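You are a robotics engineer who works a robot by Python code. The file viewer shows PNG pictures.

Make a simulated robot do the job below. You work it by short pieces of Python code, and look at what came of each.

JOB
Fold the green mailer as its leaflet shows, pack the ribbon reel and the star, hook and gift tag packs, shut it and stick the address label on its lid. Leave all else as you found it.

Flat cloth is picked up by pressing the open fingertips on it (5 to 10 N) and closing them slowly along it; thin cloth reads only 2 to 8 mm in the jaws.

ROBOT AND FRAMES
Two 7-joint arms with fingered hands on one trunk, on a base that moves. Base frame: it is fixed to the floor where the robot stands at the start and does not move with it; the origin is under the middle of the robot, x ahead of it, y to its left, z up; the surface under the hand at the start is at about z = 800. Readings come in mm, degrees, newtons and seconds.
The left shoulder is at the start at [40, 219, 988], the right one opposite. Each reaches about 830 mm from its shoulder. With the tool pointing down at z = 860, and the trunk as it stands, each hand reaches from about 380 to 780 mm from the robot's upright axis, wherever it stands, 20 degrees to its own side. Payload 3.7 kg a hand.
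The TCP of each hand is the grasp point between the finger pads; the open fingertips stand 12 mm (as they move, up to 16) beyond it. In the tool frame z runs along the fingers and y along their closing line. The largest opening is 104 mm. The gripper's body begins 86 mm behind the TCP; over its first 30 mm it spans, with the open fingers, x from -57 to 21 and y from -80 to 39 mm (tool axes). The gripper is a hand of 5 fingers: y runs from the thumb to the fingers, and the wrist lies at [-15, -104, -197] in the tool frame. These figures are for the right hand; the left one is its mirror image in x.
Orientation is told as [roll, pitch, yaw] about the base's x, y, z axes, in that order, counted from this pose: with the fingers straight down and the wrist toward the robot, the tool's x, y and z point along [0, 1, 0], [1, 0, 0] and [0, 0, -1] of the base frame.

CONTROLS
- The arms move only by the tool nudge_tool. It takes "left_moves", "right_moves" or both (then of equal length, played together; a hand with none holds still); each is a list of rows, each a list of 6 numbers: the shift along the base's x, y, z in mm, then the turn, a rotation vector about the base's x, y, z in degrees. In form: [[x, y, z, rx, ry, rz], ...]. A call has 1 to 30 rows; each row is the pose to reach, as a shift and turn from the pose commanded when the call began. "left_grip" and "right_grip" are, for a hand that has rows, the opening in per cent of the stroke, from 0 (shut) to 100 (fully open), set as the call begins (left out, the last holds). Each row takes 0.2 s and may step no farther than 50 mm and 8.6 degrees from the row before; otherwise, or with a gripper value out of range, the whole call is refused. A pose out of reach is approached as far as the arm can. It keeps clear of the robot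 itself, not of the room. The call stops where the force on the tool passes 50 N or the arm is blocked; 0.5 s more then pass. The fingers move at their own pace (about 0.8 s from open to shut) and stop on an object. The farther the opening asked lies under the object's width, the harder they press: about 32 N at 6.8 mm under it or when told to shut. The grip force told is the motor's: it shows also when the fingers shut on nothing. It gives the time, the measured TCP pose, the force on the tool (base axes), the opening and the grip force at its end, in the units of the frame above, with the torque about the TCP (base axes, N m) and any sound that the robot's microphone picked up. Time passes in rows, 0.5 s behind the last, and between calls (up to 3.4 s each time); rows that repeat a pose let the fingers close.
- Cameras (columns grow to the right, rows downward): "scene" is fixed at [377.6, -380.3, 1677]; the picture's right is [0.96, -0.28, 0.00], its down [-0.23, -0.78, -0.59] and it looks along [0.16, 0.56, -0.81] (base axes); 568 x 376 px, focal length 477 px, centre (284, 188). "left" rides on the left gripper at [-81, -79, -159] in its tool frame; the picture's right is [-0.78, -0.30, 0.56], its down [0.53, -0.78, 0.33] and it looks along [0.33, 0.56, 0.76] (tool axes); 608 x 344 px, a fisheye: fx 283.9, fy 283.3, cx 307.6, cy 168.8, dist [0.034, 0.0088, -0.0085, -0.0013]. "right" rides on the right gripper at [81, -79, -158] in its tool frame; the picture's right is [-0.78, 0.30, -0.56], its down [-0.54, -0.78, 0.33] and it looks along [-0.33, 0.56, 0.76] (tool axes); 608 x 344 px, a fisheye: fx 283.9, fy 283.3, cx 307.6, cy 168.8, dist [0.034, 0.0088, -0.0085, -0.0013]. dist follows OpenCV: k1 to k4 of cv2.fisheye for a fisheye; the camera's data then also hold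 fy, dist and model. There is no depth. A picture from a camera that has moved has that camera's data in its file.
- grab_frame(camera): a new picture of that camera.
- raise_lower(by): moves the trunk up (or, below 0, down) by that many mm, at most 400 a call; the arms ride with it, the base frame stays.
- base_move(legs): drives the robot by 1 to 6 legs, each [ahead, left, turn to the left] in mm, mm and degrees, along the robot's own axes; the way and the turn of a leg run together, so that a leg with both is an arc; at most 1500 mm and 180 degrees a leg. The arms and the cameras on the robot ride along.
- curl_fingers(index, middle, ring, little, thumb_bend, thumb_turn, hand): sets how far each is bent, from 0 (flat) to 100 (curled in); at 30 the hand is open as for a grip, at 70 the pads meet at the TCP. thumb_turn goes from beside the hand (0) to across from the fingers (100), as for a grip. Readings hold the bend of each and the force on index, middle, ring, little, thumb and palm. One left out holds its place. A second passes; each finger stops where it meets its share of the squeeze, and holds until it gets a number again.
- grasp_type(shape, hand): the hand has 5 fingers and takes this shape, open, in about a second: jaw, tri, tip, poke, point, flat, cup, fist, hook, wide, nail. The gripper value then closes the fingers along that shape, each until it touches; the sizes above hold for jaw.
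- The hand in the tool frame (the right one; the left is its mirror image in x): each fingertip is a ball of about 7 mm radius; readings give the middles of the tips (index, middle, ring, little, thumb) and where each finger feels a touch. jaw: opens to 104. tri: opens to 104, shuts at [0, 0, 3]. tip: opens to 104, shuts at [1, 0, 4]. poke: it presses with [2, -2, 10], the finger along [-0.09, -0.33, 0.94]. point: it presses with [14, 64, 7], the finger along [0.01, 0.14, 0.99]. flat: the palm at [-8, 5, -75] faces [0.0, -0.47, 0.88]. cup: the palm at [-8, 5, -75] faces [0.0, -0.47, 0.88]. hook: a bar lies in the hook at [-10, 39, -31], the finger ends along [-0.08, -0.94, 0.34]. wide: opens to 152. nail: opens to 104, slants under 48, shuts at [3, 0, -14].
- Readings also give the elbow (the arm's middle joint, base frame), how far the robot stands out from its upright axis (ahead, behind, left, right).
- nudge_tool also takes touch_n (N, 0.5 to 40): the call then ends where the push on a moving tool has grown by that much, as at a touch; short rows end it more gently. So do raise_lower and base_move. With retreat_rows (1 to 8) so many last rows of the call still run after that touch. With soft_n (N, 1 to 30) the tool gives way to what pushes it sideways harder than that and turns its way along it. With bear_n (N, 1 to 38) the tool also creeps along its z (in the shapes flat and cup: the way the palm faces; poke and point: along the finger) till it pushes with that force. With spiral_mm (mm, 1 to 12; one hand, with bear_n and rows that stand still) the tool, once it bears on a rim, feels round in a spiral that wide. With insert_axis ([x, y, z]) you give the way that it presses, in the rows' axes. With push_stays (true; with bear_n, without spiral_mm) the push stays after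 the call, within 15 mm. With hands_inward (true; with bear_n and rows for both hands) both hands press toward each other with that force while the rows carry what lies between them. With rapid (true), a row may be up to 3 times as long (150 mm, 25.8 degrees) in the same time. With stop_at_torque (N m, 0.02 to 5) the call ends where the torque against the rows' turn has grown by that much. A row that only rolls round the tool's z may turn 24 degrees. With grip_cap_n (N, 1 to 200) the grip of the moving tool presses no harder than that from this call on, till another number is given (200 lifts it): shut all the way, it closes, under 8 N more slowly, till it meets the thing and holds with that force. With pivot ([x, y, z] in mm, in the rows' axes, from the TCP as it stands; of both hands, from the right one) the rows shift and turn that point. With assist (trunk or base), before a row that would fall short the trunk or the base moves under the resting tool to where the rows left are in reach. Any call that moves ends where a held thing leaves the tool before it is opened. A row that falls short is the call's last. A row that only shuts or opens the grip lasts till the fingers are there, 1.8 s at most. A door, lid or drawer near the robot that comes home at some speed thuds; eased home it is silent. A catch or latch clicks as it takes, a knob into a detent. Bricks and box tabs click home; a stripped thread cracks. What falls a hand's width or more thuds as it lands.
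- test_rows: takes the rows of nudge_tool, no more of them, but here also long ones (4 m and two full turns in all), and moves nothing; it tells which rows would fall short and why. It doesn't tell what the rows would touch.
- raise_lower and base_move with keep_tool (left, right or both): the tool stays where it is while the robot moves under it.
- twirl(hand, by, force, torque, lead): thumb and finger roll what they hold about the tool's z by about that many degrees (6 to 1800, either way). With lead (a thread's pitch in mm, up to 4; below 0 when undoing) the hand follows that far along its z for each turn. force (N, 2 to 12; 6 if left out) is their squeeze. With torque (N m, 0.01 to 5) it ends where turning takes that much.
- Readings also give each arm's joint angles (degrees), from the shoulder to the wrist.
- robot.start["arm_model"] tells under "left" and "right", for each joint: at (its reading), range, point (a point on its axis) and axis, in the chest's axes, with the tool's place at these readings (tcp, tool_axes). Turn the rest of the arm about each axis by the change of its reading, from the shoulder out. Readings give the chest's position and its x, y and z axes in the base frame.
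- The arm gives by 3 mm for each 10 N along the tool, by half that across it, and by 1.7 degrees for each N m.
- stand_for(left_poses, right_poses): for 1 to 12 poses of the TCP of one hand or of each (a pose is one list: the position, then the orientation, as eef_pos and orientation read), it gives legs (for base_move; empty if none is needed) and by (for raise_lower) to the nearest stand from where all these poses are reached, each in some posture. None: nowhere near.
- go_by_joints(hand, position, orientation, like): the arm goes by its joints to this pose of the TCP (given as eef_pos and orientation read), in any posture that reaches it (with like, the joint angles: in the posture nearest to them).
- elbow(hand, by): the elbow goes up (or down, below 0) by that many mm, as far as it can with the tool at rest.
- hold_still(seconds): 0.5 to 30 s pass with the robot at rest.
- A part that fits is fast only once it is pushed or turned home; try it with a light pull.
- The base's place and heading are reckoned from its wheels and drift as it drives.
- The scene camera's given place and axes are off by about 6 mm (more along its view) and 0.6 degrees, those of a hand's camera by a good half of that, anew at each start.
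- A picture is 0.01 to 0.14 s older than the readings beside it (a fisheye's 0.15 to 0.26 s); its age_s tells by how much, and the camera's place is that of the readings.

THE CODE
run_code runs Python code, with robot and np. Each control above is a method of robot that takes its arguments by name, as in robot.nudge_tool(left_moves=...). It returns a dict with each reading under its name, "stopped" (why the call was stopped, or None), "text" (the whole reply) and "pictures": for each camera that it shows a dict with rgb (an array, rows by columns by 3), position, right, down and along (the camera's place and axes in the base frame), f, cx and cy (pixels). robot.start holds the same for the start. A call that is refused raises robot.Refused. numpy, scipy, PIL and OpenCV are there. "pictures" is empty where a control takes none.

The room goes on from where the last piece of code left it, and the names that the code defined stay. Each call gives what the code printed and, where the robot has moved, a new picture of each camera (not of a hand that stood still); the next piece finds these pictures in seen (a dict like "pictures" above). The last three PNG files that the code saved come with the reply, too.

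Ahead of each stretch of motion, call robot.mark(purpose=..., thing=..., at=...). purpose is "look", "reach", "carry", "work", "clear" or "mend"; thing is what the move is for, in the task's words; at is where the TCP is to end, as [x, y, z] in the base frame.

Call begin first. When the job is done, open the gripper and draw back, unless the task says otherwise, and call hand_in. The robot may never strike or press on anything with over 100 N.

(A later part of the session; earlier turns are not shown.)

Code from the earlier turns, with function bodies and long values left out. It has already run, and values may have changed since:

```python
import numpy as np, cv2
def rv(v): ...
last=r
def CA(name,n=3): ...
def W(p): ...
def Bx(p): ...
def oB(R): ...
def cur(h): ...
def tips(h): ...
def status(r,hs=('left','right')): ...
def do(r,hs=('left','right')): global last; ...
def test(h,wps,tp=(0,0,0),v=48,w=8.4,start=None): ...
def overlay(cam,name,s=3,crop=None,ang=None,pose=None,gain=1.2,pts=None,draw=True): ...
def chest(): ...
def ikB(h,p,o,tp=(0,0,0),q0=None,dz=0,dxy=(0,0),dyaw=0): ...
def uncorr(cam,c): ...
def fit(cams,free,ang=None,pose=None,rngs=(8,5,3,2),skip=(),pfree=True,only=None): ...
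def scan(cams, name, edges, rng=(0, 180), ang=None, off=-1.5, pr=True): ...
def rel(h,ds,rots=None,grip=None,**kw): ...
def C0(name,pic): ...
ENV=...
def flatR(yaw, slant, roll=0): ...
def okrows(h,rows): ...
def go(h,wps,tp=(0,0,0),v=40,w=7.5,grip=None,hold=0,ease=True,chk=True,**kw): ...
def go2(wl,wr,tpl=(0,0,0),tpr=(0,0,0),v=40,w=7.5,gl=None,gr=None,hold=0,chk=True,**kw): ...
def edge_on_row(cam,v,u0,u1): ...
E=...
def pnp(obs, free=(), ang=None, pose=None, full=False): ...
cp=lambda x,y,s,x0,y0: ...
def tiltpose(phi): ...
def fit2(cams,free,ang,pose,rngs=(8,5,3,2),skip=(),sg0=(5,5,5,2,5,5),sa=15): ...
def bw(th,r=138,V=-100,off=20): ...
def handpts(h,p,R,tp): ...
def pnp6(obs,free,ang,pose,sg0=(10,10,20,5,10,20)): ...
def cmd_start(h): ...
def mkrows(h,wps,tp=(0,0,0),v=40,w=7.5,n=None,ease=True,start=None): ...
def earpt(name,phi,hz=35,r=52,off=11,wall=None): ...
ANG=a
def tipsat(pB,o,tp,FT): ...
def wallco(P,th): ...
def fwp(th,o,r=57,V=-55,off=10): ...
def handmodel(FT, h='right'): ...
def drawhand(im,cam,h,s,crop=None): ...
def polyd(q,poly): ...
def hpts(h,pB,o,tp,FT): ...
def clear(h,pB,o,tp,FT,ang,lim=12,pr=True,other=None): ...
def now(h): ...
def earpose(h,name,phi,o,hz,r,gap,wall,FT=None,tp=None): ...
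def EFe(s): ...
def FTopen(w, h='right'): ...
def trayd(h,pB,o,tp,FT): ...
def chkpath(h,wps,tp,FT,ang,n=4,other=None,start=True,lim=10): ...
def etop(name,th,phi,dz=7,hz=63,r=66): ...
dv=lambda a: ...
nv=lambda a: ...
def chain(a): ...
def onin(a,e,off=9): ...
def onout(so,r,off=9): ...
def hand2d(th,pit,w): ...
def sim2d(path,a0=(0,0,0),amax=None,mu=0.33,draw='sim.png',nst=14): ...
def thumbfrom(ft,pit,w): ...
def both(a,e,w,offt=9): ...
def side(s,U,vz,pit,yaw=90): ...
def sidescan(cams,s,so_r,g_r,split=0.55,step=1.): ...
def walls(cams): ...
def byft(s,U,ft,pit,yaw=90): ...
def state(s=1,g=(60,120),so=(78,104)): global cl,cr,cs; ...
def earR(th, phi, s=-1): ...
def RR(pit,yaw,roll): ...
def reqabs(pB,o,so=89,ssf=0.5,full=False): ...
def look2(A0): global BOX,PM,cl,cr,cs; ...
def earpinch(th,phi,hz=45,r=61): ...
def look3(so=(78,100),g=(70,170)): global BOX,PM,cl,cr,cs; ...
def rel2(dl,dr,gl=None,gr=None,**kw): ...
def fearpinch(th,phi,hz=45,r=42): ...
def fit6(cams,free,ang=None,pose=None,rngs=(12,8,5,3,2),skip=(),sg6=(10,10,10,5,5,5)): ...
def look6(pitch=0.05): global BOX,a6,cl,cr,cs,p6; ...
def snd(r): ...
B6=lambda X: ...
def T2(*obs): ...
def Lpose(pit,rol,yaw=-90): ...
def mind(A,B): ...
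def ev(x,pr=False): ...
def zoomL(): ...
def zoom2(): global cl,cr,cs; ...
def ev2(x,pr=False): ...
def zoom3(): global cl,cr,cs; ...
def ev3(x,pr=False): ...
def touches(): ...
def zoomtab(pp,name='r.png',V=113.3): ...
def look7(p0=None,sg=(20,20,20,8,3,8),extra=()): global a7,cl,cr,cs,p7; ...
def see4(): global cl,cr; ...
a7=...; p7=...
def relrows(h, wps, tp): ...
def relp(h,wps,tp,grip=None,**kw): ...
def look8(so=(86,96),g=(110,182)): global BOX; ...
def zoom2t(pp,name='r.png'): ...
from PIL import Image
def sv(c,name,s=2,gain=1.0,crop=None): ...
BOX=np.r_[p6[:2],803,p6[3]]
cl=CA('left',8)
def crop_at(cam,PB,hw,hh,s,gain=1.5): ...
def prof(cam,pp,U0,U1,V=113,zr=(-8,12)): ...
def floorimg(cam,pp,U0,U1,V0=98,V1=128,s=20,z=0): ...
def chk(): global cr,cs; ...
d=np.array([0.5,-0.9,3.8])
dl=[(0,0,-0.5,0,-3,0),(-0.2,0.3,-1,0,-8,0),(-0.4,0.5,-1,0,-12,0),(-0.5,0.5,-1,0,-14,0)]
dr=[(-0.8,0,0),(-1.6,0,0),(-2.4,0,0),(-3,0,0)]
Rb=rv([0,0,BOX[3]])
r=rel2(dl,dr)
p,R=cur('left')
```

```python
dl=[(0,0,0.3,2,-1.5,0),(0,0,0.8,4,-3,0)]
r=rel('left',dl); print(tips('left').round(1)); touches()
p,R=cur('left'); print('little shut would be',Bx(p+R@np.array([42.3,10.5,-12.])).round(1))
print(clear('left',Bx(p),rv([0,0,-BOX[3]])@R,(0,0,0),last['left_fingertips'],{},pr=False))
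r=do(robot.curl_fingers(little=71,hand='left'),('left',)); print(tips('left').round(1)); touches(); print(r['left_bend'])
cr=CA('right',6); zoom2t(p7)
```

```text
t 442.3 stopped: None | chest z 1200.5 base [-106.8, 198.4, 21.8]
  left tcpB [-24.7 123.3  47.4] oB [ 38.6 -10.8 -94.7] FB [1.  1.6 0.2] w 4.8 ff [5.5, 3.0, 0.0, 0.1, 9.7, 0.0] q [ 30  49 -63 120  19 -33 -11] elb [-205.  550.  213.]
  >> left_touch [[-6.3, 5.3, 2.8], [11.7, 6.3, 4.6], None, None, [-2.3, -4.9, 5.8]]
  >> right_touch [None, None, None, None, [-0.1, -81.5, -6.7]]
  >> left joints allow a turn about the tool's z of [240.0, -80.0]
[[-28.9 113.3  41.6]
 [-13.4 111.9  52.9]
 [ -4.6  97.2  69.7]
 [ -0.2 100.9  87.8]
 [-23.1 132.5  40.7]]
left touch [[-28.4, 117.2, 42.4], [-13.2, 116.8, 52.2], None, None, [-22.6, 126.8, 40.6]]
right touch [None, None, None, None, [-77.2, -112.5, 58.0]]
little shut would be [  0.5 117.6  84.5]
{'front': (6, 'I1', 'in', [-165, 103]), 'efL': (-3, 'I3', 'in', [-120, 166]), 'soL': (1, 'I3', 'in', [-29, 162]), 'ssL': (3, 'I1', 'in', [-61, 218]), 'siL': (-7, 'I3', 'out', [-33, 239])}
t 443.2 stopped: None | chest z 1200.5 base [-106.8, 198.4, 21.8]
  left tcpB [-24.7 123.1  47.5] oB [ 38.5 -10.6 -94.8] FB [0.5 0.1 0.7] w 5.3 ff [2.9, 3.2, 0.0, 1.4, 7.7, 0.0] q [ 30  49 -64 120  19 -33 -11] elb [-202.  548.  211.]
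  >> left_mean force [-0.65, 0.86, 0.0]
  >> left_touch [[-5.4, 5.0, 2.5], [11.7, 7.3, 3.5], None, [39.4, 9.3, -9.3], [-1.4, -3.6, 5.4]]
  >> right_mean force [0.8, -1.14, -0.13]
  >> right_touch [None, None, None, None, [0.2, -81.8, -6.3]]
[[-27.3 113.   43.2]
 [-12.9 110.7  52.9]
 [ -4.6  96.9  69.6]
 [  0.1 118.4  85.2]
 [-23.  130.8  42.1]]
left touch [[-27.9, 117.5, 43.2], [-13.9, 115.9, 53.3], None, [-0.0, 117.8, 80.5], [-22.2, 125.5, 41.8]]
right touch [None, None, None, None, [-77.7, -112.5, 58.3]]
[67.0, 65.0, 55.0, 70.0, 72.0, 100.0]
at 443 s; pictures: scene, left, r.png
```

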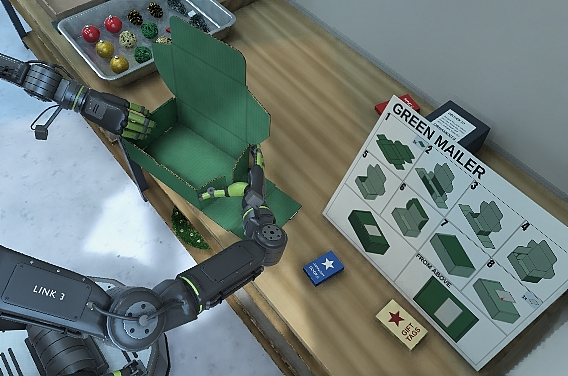

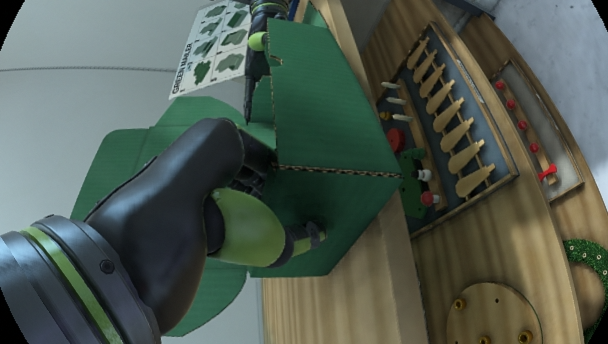

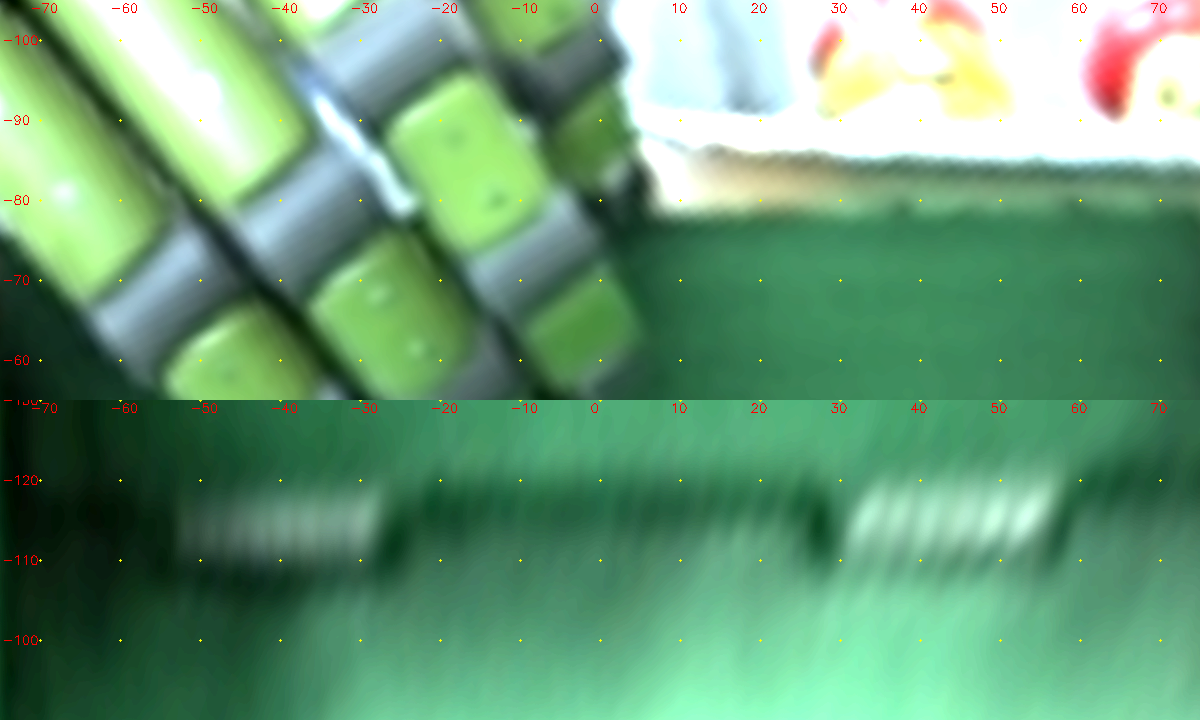

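```python
robot.mark(purpose='work',thing='left inner wall of the green mailer (tabs into slots)',at=W([-24,123,45]).round().tolist())
d=np.array([-3.5,4.5,-15,0,4,0])
r=rel('left',[d*k/5 for k in range(1,6)]+[d]); print(tips('left').round(1)); touches(); snd(r); print(r['left_bend'])
chk()
```

```text
t 444.4 stopped: None | chest z 1200.5 base [-106.8, 198.4, 21.8]
  left tcpB [-23.8 123.1  44.5] oB [ 37.  -11.6 -94.8] FB [-0.5 -0.1 19.3] w 6.2 ff [2.2, 2.5, 0.0, 15.4, 9.5, 0.0] q [ 31  49 -64 119  21 -32 -11] elb [-200.  548.  213.]
  >> left_touch [[-6.0, 3.9, 3.3], [12.1, 4.6, 4.1], None, [43.7, 8.3, -7.2], [1.3, -4.5, 5.5]]
  >> right_touch [None, None, None, None, [1.0, -80.8, -6.7]]
  >> left joints allow a turn about the tool's z of [240.0, -80.0]
[[-26.5 112.8  40.4]
 [-12.3 111.9  50.9]
 [ -3.2  97.1  66.5]
 [  4.3 120.8  82. ]
 [-19.3 132.7  40.8]]
left touch [[-27.0, 118.2, 39.2], [-12.0, 118.4, 49.4], None, [6.6, 118.8, 77.6], [-19.1, 126.4, 40.1]]
right touch [None, None, None, None, [-77.0, -112.5, 59.3]]
SOUND: [] []
[69.0, 66.0, 55.0, 71.0, 70.0, 100.0]
at 444 s; pictures: scene, l.png, r.png
```

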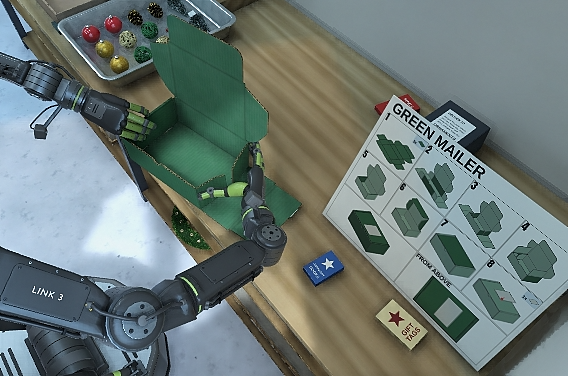

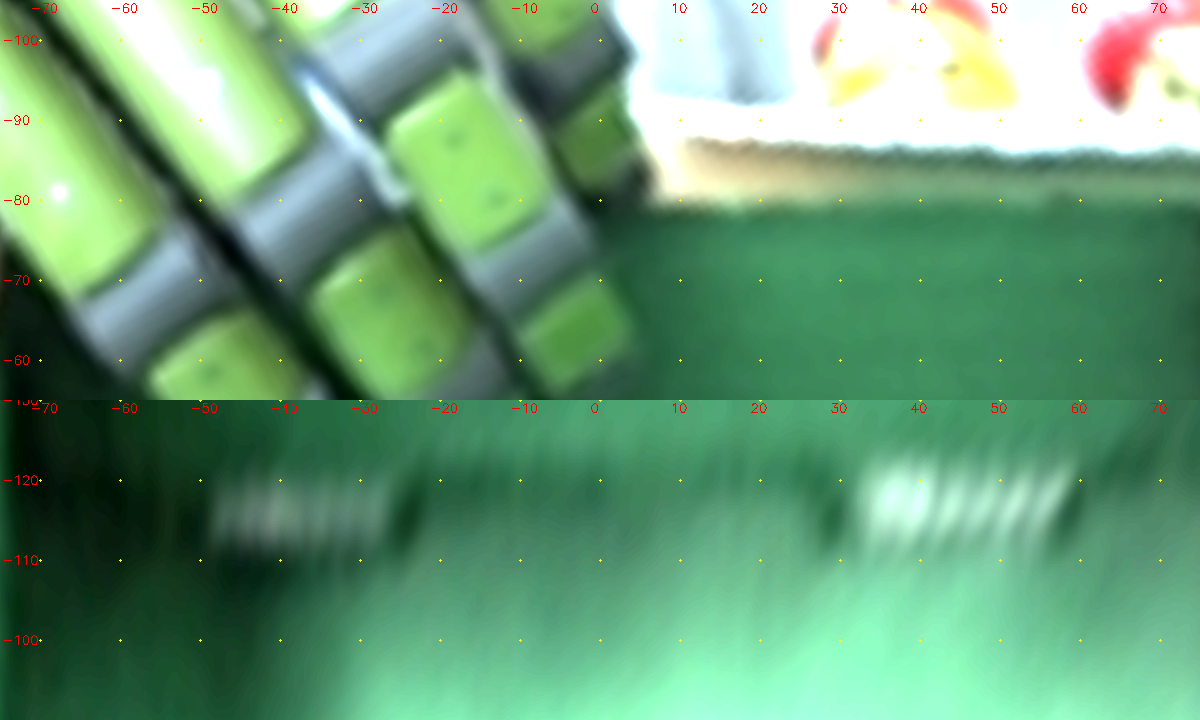

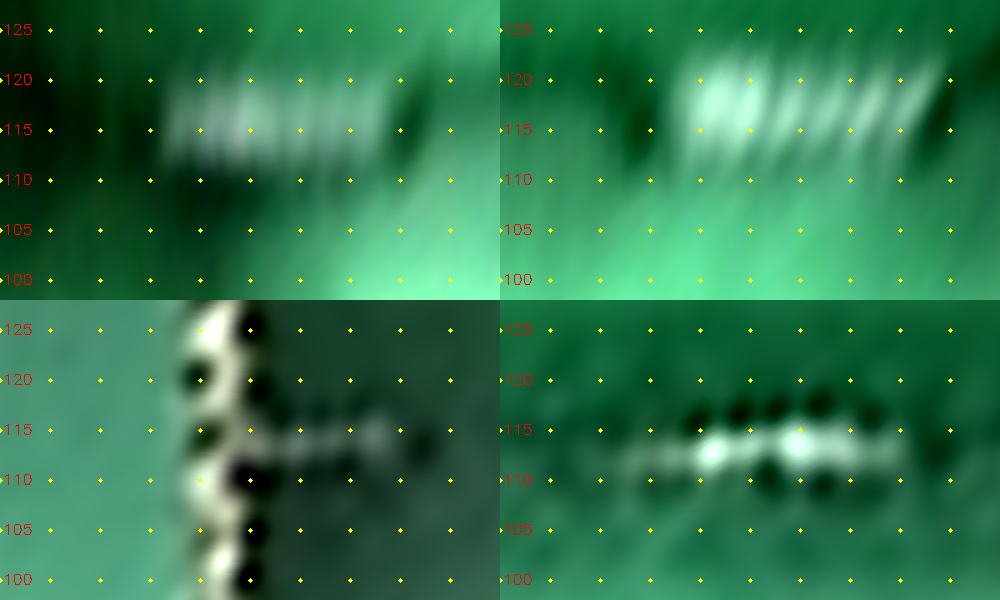

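```python
d=np.array([-2,1.5,-8,0,1.5,0]); e=np.array([-5,0,0])
r=rel2([d*k/4 for k in range(1,5)]+[d],[e*min(k,2)/2 for k in range(1,6)]); print(tips('left').round(1)); touches(); snd(r); print(r['left_bend'])
look8(); print(p7,ANG['front'],ANG['back']); chk()
Image.fromarray(crop_at(cl,[-78,118,60],45,45,9,2.5)).save('s.png')
```

```text
t 445.9 stopped: None | chest z 1200.5 base [-106.8, 198.4, 21.8]
  left tcpB [-27.3 124.5  42.5] oB [ 36.4 -12.1 -95. ] FB [-2.3 -0.7 24.8] w 7.5 ff [1.0, 3.7, 0.0, 22.0, 8.0, 0.1] q [ 31  50 -64 119  22 -30 -12] elb [-201.  552.  212.]
  right tcpB [  -2.  -102.9   58.4] oB [81.9 -0.2  2.9] FB [ 1.5 -1.3  0.4] w 164.1 ff [0.0, 1.4, 0.0, 0.8, 0.0, 0.0] q [ 34  31 -40  53 138 -62 -22] elb [-363. -253.  176.]
  >> left_touch [[-5.6, 5.3, 3.2], [11.6, 6.0, 4.3], None, [48.2, 9.1, -7.7], [2.4, -3.7, 4.6]]
  >> right_touch [None, [-10.5, 79.9, -16.5], None, [-57.9, 71.9, -31.1], None]
  >> left joints allow a turn about the tool's z of [240.0, -80.0]
  >> right joints allow a turn about the tool's z of [110.0, -30.0]
  >> heard click, click
[[-30.7 112.3  38.6]
 [-15.8 113.4  48.8]
 [ -6.6  98.6  64.5]
 [  3.5 120.7  82.9]
 [-21.6 133.6  39.8]]
left touch [[-30.4, 118.4, 37.8], [-15.9, 118.4, 47.1], None, [6.7, 120.0, 78.4], [-22.3, 127.3, 39.5]]
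right touch [None, [78.7, -116.7, 50.6], None, [72.0, -138.2, 5.7], None]
SOUND: [('heard', 'click, click')] ['heard: click, click']
[67.0, 66.0, 55.0, 70.0, 70.0, 100.0]
n [26, 78, 100] med 0.22 [362.3 356.  804.2  34.5  -1.   -1.2] {'back': 84.0}
front [(98.5, 0.066), (92.0, 0.118), (92.5, 0.151)]
[362.3 356.  804.2  34.5  -1.   -1.2] 92.0 84.03574372301864
at 446 s; pictures: scene, right, left, l.png, r.png, s.png
```

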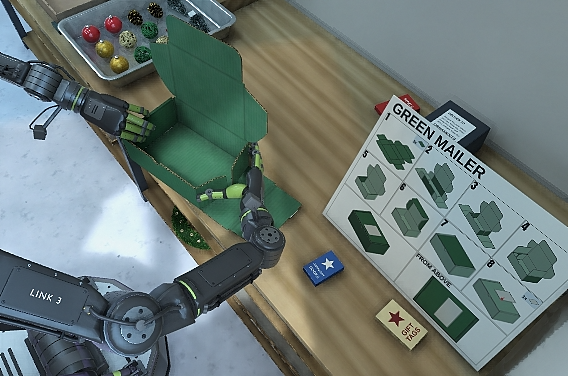

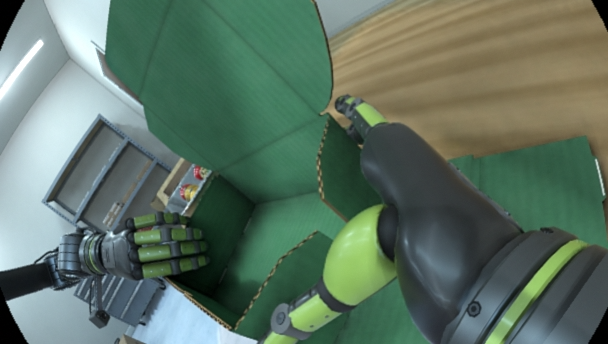

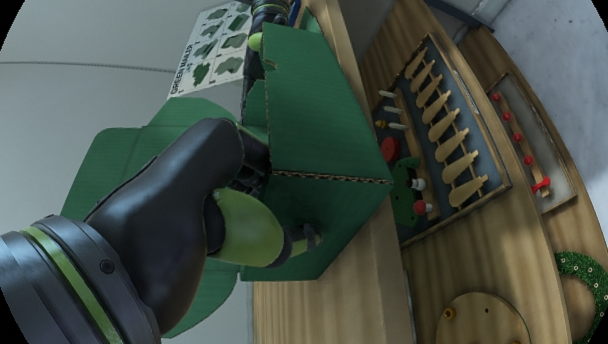

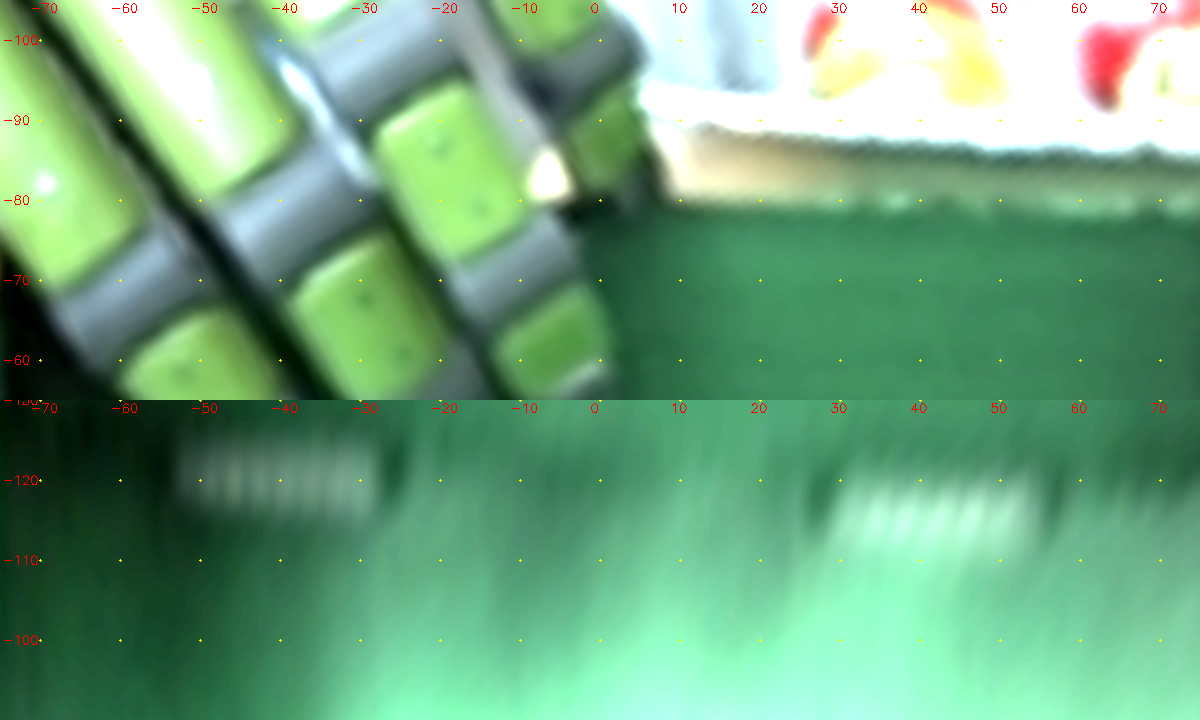

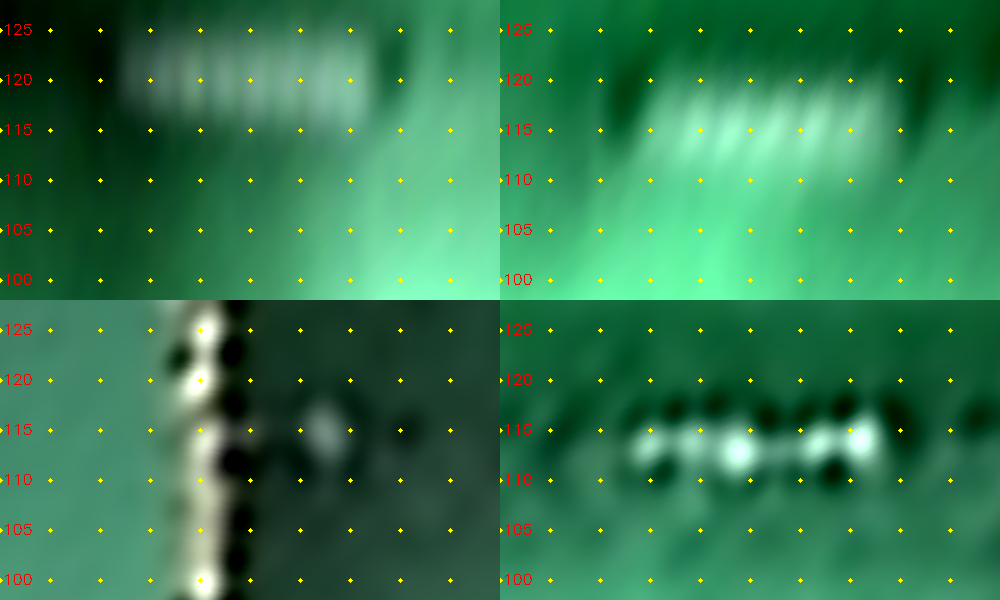

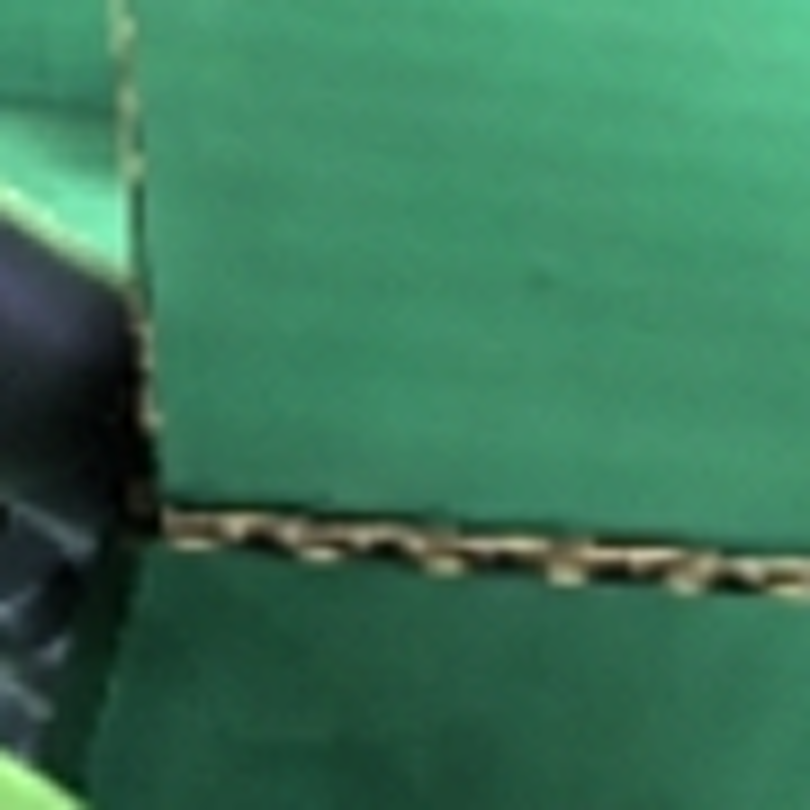

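```python
ANG.update(ssL=88,siL=92,front=88,back=87)
look7(np.array([362.3,356,803,34.8,0,0]),sg=(10,10,0.3,5,0.1,0.1)); print(p7,a7)
p6=p7.copy(); BOX=np.r_[p6[:2],803,p6[3]]
status(last)
FT=np.array(last['right_fingertips'])
chkpath('right',[([-3,-150,66],[82,0,5]),([-18,-205,92],[78,-4,12])],(0,0,0),FT,{},lim=12)
```

```text
n [27, 78, 99] med 0.21 [362.3 356.  804.1  34.5  -1.1  -1.2] {'back': 84.0}
[362.3 356.  804.1  34.5  -1.1  -1.2] {'front': 88, 'back': np.float64(84.0272665704279), 'wR': np.float64(5.93850542752475), 'lid': -0.5, 'ebR': 82, 'ebL': 90, 'efR': 78, 'wL': np.float64(-0.11023784248675754), 'efL': 90, 'soL': 90, 'ssL': 88, 'siL': 92}
t 445.9 stopped: None | chest z 1200.5 base [-106.8, 198.4, 21.8]
  left tcpB [-29.9 121.1  42.5] oB [ 36.4 -12.1 -92.8] FB [-2.2 -0.8 24.8] w 7.5 ff [1.0, 3.7, 0.0, 22.0, 8.0, 0.1] q [ 31  50 -64 119  22 -30 -12] elb [-220.  542.  212.]
  right tcpB [   4.1 -105.3   58.4] oB [81.9 -0.2  5.1] FB [ 1.6 -1.2  0.4] w 164.1 ff [0.0, 1.4, 0.0, 0.8, 0.0, 0.0] q [ 34  31 -40  53 138 -62 -22] elb [-351. -269.  176.]
  >> left_touch [[-5.6, 5.3, 3.2], [11.6, 6.0, 4.3], None, [48.2, 9.1, -7.7], [2.4, -3.7, 4.6]]
  >> right_touch [None, [-10.5, 79.9, -16.5], None, [-57.9, 71.9, -31.1], None]
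  >> left joints allow a turn about the tool's z of [240.0, -80.0]
  >> right joints allow a turn about the tool's z of [110.0, -30.0]
  >> heard click, click
[  -3 -150   66] [82  0  5] {'front': (12, 'T3', 'in', [-140, -137]), 'back': (-3, 'M3', 'out', [130, -119]), 'efR': (8, 'T3', 'out', [-140, -124]), 'ebR': (-2, 'M3', 'out', [130, -114]), 'wR': (8, 'I3', 'out', [156, -132]), 'soR': (6, 'L3', 'in', [79, -148]), 'table': (9, 'L3')}
[ -18 -205   92] [78 -4 12] {}
at 446 s; pictures: s.png, l.png, r.png
```

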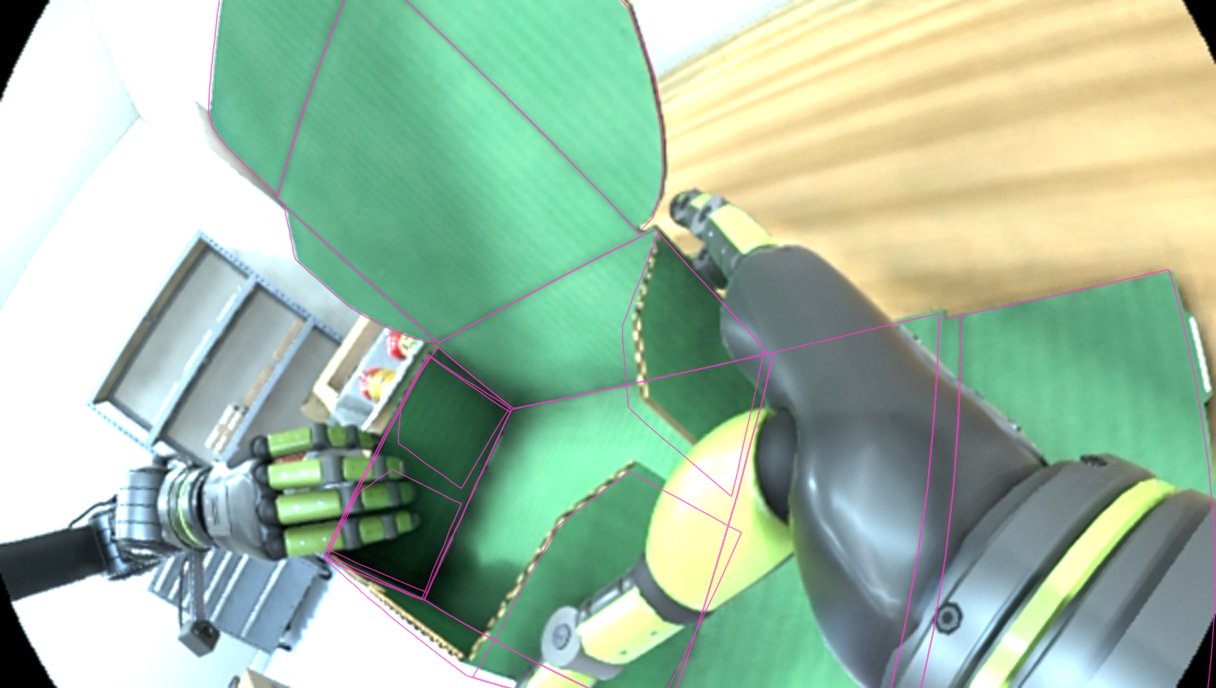

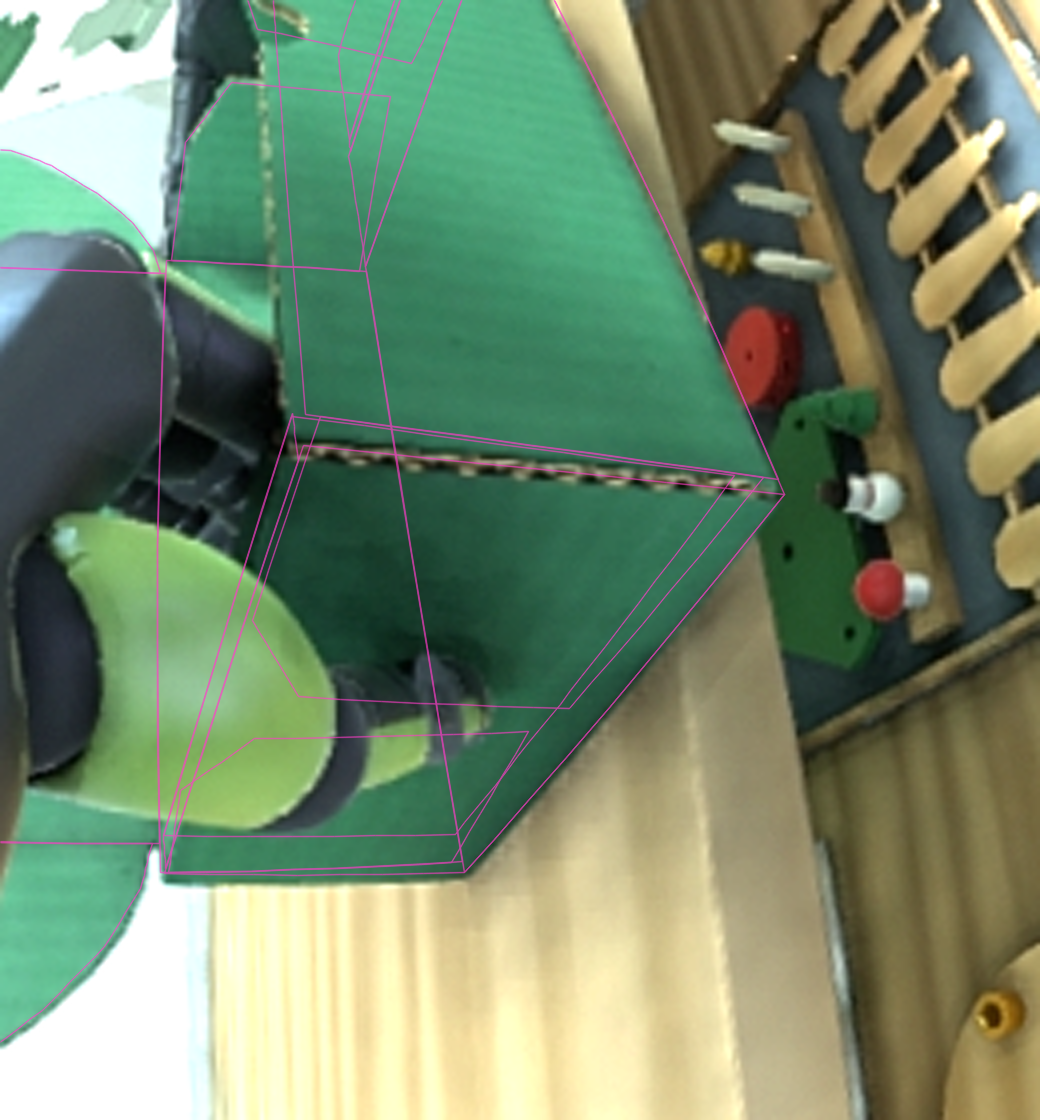

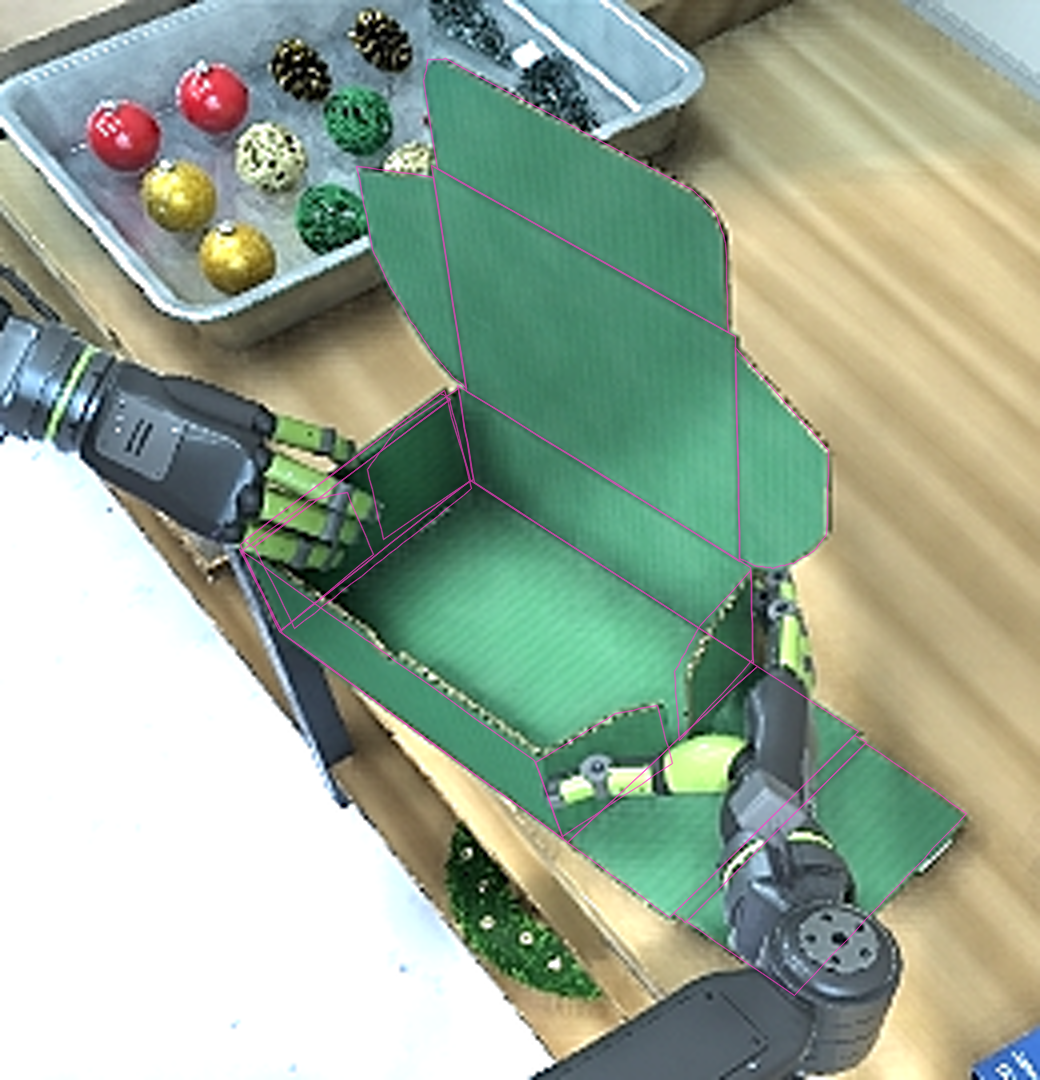

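```python
def RW(ds):
    Rb=rv([0,0,BOX[3]]); return np.array([np.r_[Rb@np.array(d[:3],float),Rb@np.array(d[3:6] if len(d)>3 else [0,0,0],float)] for d in ds])
def both(L=None,Rr=None,gl=None,gr=None,chk=True,dl=0,dr=0,**kw):
    a={}; rows={}
    for h,x,d in(('left',L,dl),('right',Rr,dr)):
        if x is not None: rows[h]=np.vstack([np.zeros((d,6)),x])
    n=max(len(x) for x in rows.values()); assert n<=30,n
    for h,x in rows.items():
        x=np.vstack([x]+[x[-1:]]*(n-len(x)))
        if chk: okrows(h,x)
        a[h+'_moves']=x.round(2).tolist()
    if gl is not None: a['left_grip']=gl
    if gr is not None: a['right_grip']=gr
    return do(robot.nudge_tool(**a,**kw),tuple(rows))
robot.mark(purpose='clear',thing='green mailer (left wall latched)',at=W([-12,-205,92]).round().tolist())
d=np.array([3.5,-3.5,13])
r=both(RW([d*k/4 for k in range(1,5)]),mkrows('right',[([9,-150,66],[82,0,6]),([-10,-205,92],[78,-4,13])],v=35))
print(tips('left').round(1)); touches(); snd(r)
```

```text
t 447.9 stopped: None | chest z 1200.5 base [-106.8, 198.4, 21.8]
  left tcpB [-28.5 120.6  42.5] oB [ 34.7 -11.5 -92.1] FB [-2.4 -0.1  8.9] w 6.0 ff [3.8, 3.4, 0.1, 12.7, 7.9, 0.0] q [ 32  50 -65 119  25 -32 -12] elb [-214.  537.  219.]
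  right tcpB [ -11.1 -205.    90.4] oB [78.  -3.9 12.5] FB [-0.3 -0.8  0. ] w 164.1 ff [0.0, 0.0, 0.1, 0.1, 0.0, 0.0] q [ 48  31 -39  26 134 -89 -31] elb [-303. -282.  224.]
  >> left_touch [[-6.1, 4.9, 2.1], [12.8, 6.0, 3.4], None, [46.1, 8.5, -8.7], [1.2, -5.1, 5.6]]
  >> left joints allow a turn about the tool's z of [240.0, -80.0]
  >> right joints allow a turn about the tool's z of [100.0, 0.0]
[[-31.6 109.9  38.5]
 [-17.1 109.5  46.8]
 [ -6.1  95.3  63.5]
 [  1.3 117.8  80.3]
 [-24.4 129.9  37.2]]
left touch [[-32.5, 114.9, 38.4], [-16.2, 115.1, 48.1], None, [4.4, 117.7, 76.9], [-24.1, 124.6, 37.6]]
SOUND: [] []
at 448 s; pictures: scene, right
```

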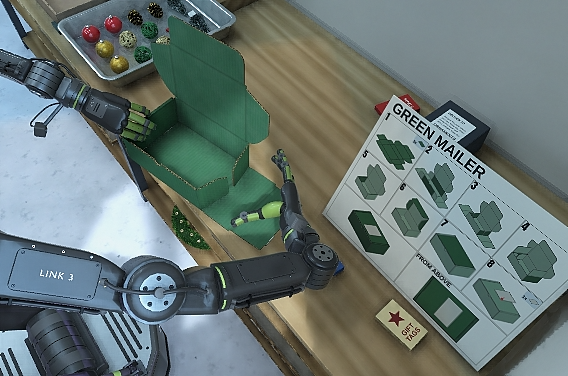

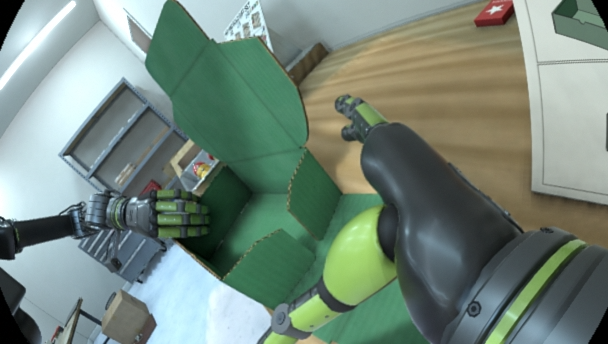

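```python
BOX0=BOX.copy(); pL,RL=cur('left'); nE=np.array([0.924,0.382,0]); e0=np.array([276.2,405.3,0])
dyaw=-18; sh=nE*38
BOX1=np.r_[(pL+sh+rv([0,0,dyaw])@(BOX0[:3]-pL))[:2],803,BOX0[3]+dyaw]; print(BOX1)
BOX=BOX1.copy(); print(Bx(E)[[5,2,8,10]].round(), {k:Bx(np.array(v)).round().tolist() for k,v in ENV.items()})
w=62; FR=FTopen(w); tpT=FR[4]; print(FR)
wr=[([20,-275,95],[55,-18,45]),([-35,-305,60],[15,-40,80]),([-55,-305,25],[0,-45,90])]
p_,R_=cur('right'); print('thumb now',Bx(p_+R_@tpT),oB(R_))
wr=[([-20,-265,75],[45,-22,55]),([-50,-303,40],[5,-43,86])]
chkpath('right',wr,tpT,FR,{},lim=25)
test('right',wr,tpT)
for p,o in wr+[([-55,-302,-15],[0,-45,90]),([-55,-270,-15],[0,-45,90]),([-20,-130,55],[0,-15,90]),([-20,-130,50],[-30,-15,90])]: print(ikB('right',p,o,tpT))
rowsL=np.array([np.r_[sh*s+[0,0,3.5*min(1,s*6)],0,0,dyaw*s] for s in (0.04,0.14,0.3,0.5,0.7,0.86,0.96,1)])
print(robot.test_rows(left_moves=rowsL.tolist())['text'])
BOX=BOX0.copy()
```

```text
[367.2 346.3 803.   16.5]
[[ -71.   82.   -3.]
 [ -59.  -19.   -3.]
 [ -48. -146.   -3.]
 [ -32. -285.   -3.]] {'edge': [[-49.0, -121.0, -3.0], [-71.0, 82.0, -3.0]], 'tray': [[-74.0, 304.0, 55.0], [330.0, 357.0, 55.0]], 'leaf': [[180.0, -279.0, -0.0], [330.0, -261.0, 257.0], [218.0, -695.0, -0.0]], 'hook': [106.0, -381.0, -0.0], 'tags': [163.0, -559.0, -0.0]}
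[[  6.   38.    7.8]
 [-11.   38.    8.1]
 [-27.5  39.    3.8]
 [-43.   38.2 -12.4]
 [  0.  -39.    6.3]]
thumb now [  14.2 -202.    86.4] [78.  -3.9 30.5]
[ -20 -265   75] [ 45 -22  55] {'wR': (16, 'I2', 'in', [186, -184])}
[ -50 -303   40] [  5 -43  86] {}
every row is in reach
right fingertips at the last pose, as now bent (base frame): [[380.0, 118.0, 958.0], [399.0, 133.0, 942.0], [423.0, 132.0, 957.0], [449.0, 113.0, 950.0], [418.0, 1.0, 829.0]]
q [ 44  43 -37  48 128 -91 -57] err 0.0 elbow [-242. -414.  235.] wrist [  43. -444.  174.]
q [ 24  49 -19  59 132 -94 -98] err 0.0 elbow [-313. -445.  208.] wrist [ -30. -490.  143.]
q [  25   44  -23   48  131  -97 -111] err 0.0 elbow [-303. -426.  194.] wrist [ -40. -492.   83.]
q [  22   43  -22   55  130  -92 -108] err 0.0 elbow [-313. -421.  184.] wrist [ -40. -460.   83.]
q [ 40  42 -44  89  99 -66 -61] err 0.0 elbow [-250. -406.  218.] wrist [  -5. -246.  235.]
q [ 19  47 -35 111  72 -41 -61] err 0.0 elbow [-327. -436.  190.] wrist [-109. -241.  211.]
every row is in reach
left fingertips at the last pose, as now bent (base frame): [[305.0, 445.0, 839.0], [320.0, 450.0, 848.0], [335.0, 440.0, 863.0], [336.0, 463.0, 881.0], [306.0, 466.0, 839.0]]
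at 448 s; pictures: scene
```

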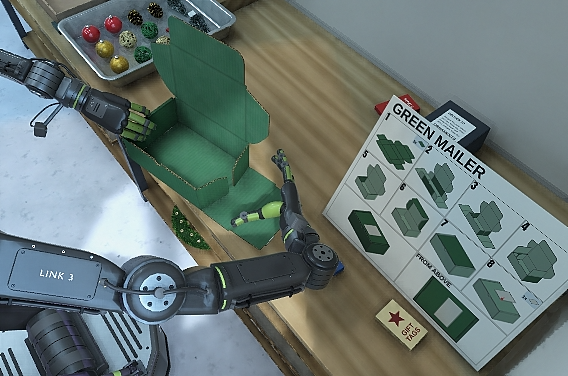

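```python
BOX=BOX1.copy()
robot.mark(purpose='carry',thing='green mailer (turn it so the right flap overhangs the table edge)',at=(pL+sh).round().tolist())
rowsR=mkrows('right',wr,tpT,v=40,w=8)
print(len(rowsR))
r=both(rowsL,rowsR,gl=0,gr=41,dl=3)
print(tips('left').round(1)); print(tips('right').round(1)); snd(r)
look7(np.r_[BOX1,0,0],sg=(20,20,1,8,0.5,0.5)); print(p7,a7)
```

```text
12
t 450.8 stopped: None | chest z 1200.3 base [-106.8, 198.4, 21.8]
  left tcpB [-27.4 122.4  45.1] oB [ 33.7 -11.1 -91.2] FB [-1.2  0.1  5. ] w 0.1 ff [18.3, 5.6, 3.1, 0.9, 26.7, 0.0] q [  68   50 -101  104   95  -11  -69] elb [-293.  468.  315.]
  right tcpB [ -45.8 -277.1   72.1] oB [  4.8 -42.9  86. ] FB [ 0.  -0.9  0.7] w 61.1 ff [0.0, 0.0, 0.1, 0.1, 0.0, 0.1] q [  25   52  -27   60  138  -91 -100] elb [-310. -456.  221.]
  >> left_touch [[-9.8, 8.3, 3.6], [10.6, 5.2, 3.1], [26.5, 3.3, 0.2], [40.0, 2.8, -10.6], [-0.5, -4.2, 5.0]]
  >> left joints allow a turn about the tool's z of [230.0, 0.0]
  >> right joints allow a turn about the tool's z of [80.0, -80.0]
[[-32.2 108.8  38.4]
 [-15.5 114.3  49.6]
 [ -3.8 117.6  61.1]
 [  0.7 121.2  79. ]
 [-25.5 129.4  39.8]]
[[ -49.9 -246.6   95.5]
 [ -33.3 -246.8   94.5]
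 [ -15.5 -248.7   96.5]
 [   0.4 -256.4  105.1]
 [ -47.5 -303.2   43. ]]
SOUND: [] []
n [0, 15, 37] med 0.32 [367.2 356.8 800.4  20.9   0.   -0.3] {'back': 87.6}
[367.2 356.8 800.4  20.9   0.   -0.3] {'front': 88, 'back': np.float64(87.57714112432863), 'wR': np.float64(5.93850542752475), 'lid': -0.5, 'ebR': 82, 'ebL': 90, 'efR': 78, 'wL': np.float64(-0.11023784248675754), 'efL': 90, 'soL': 90, 'ssL': 88, 'siL': 92}
at 451 s; pictures: scene, right, left, s.png, l.png, r.png
```

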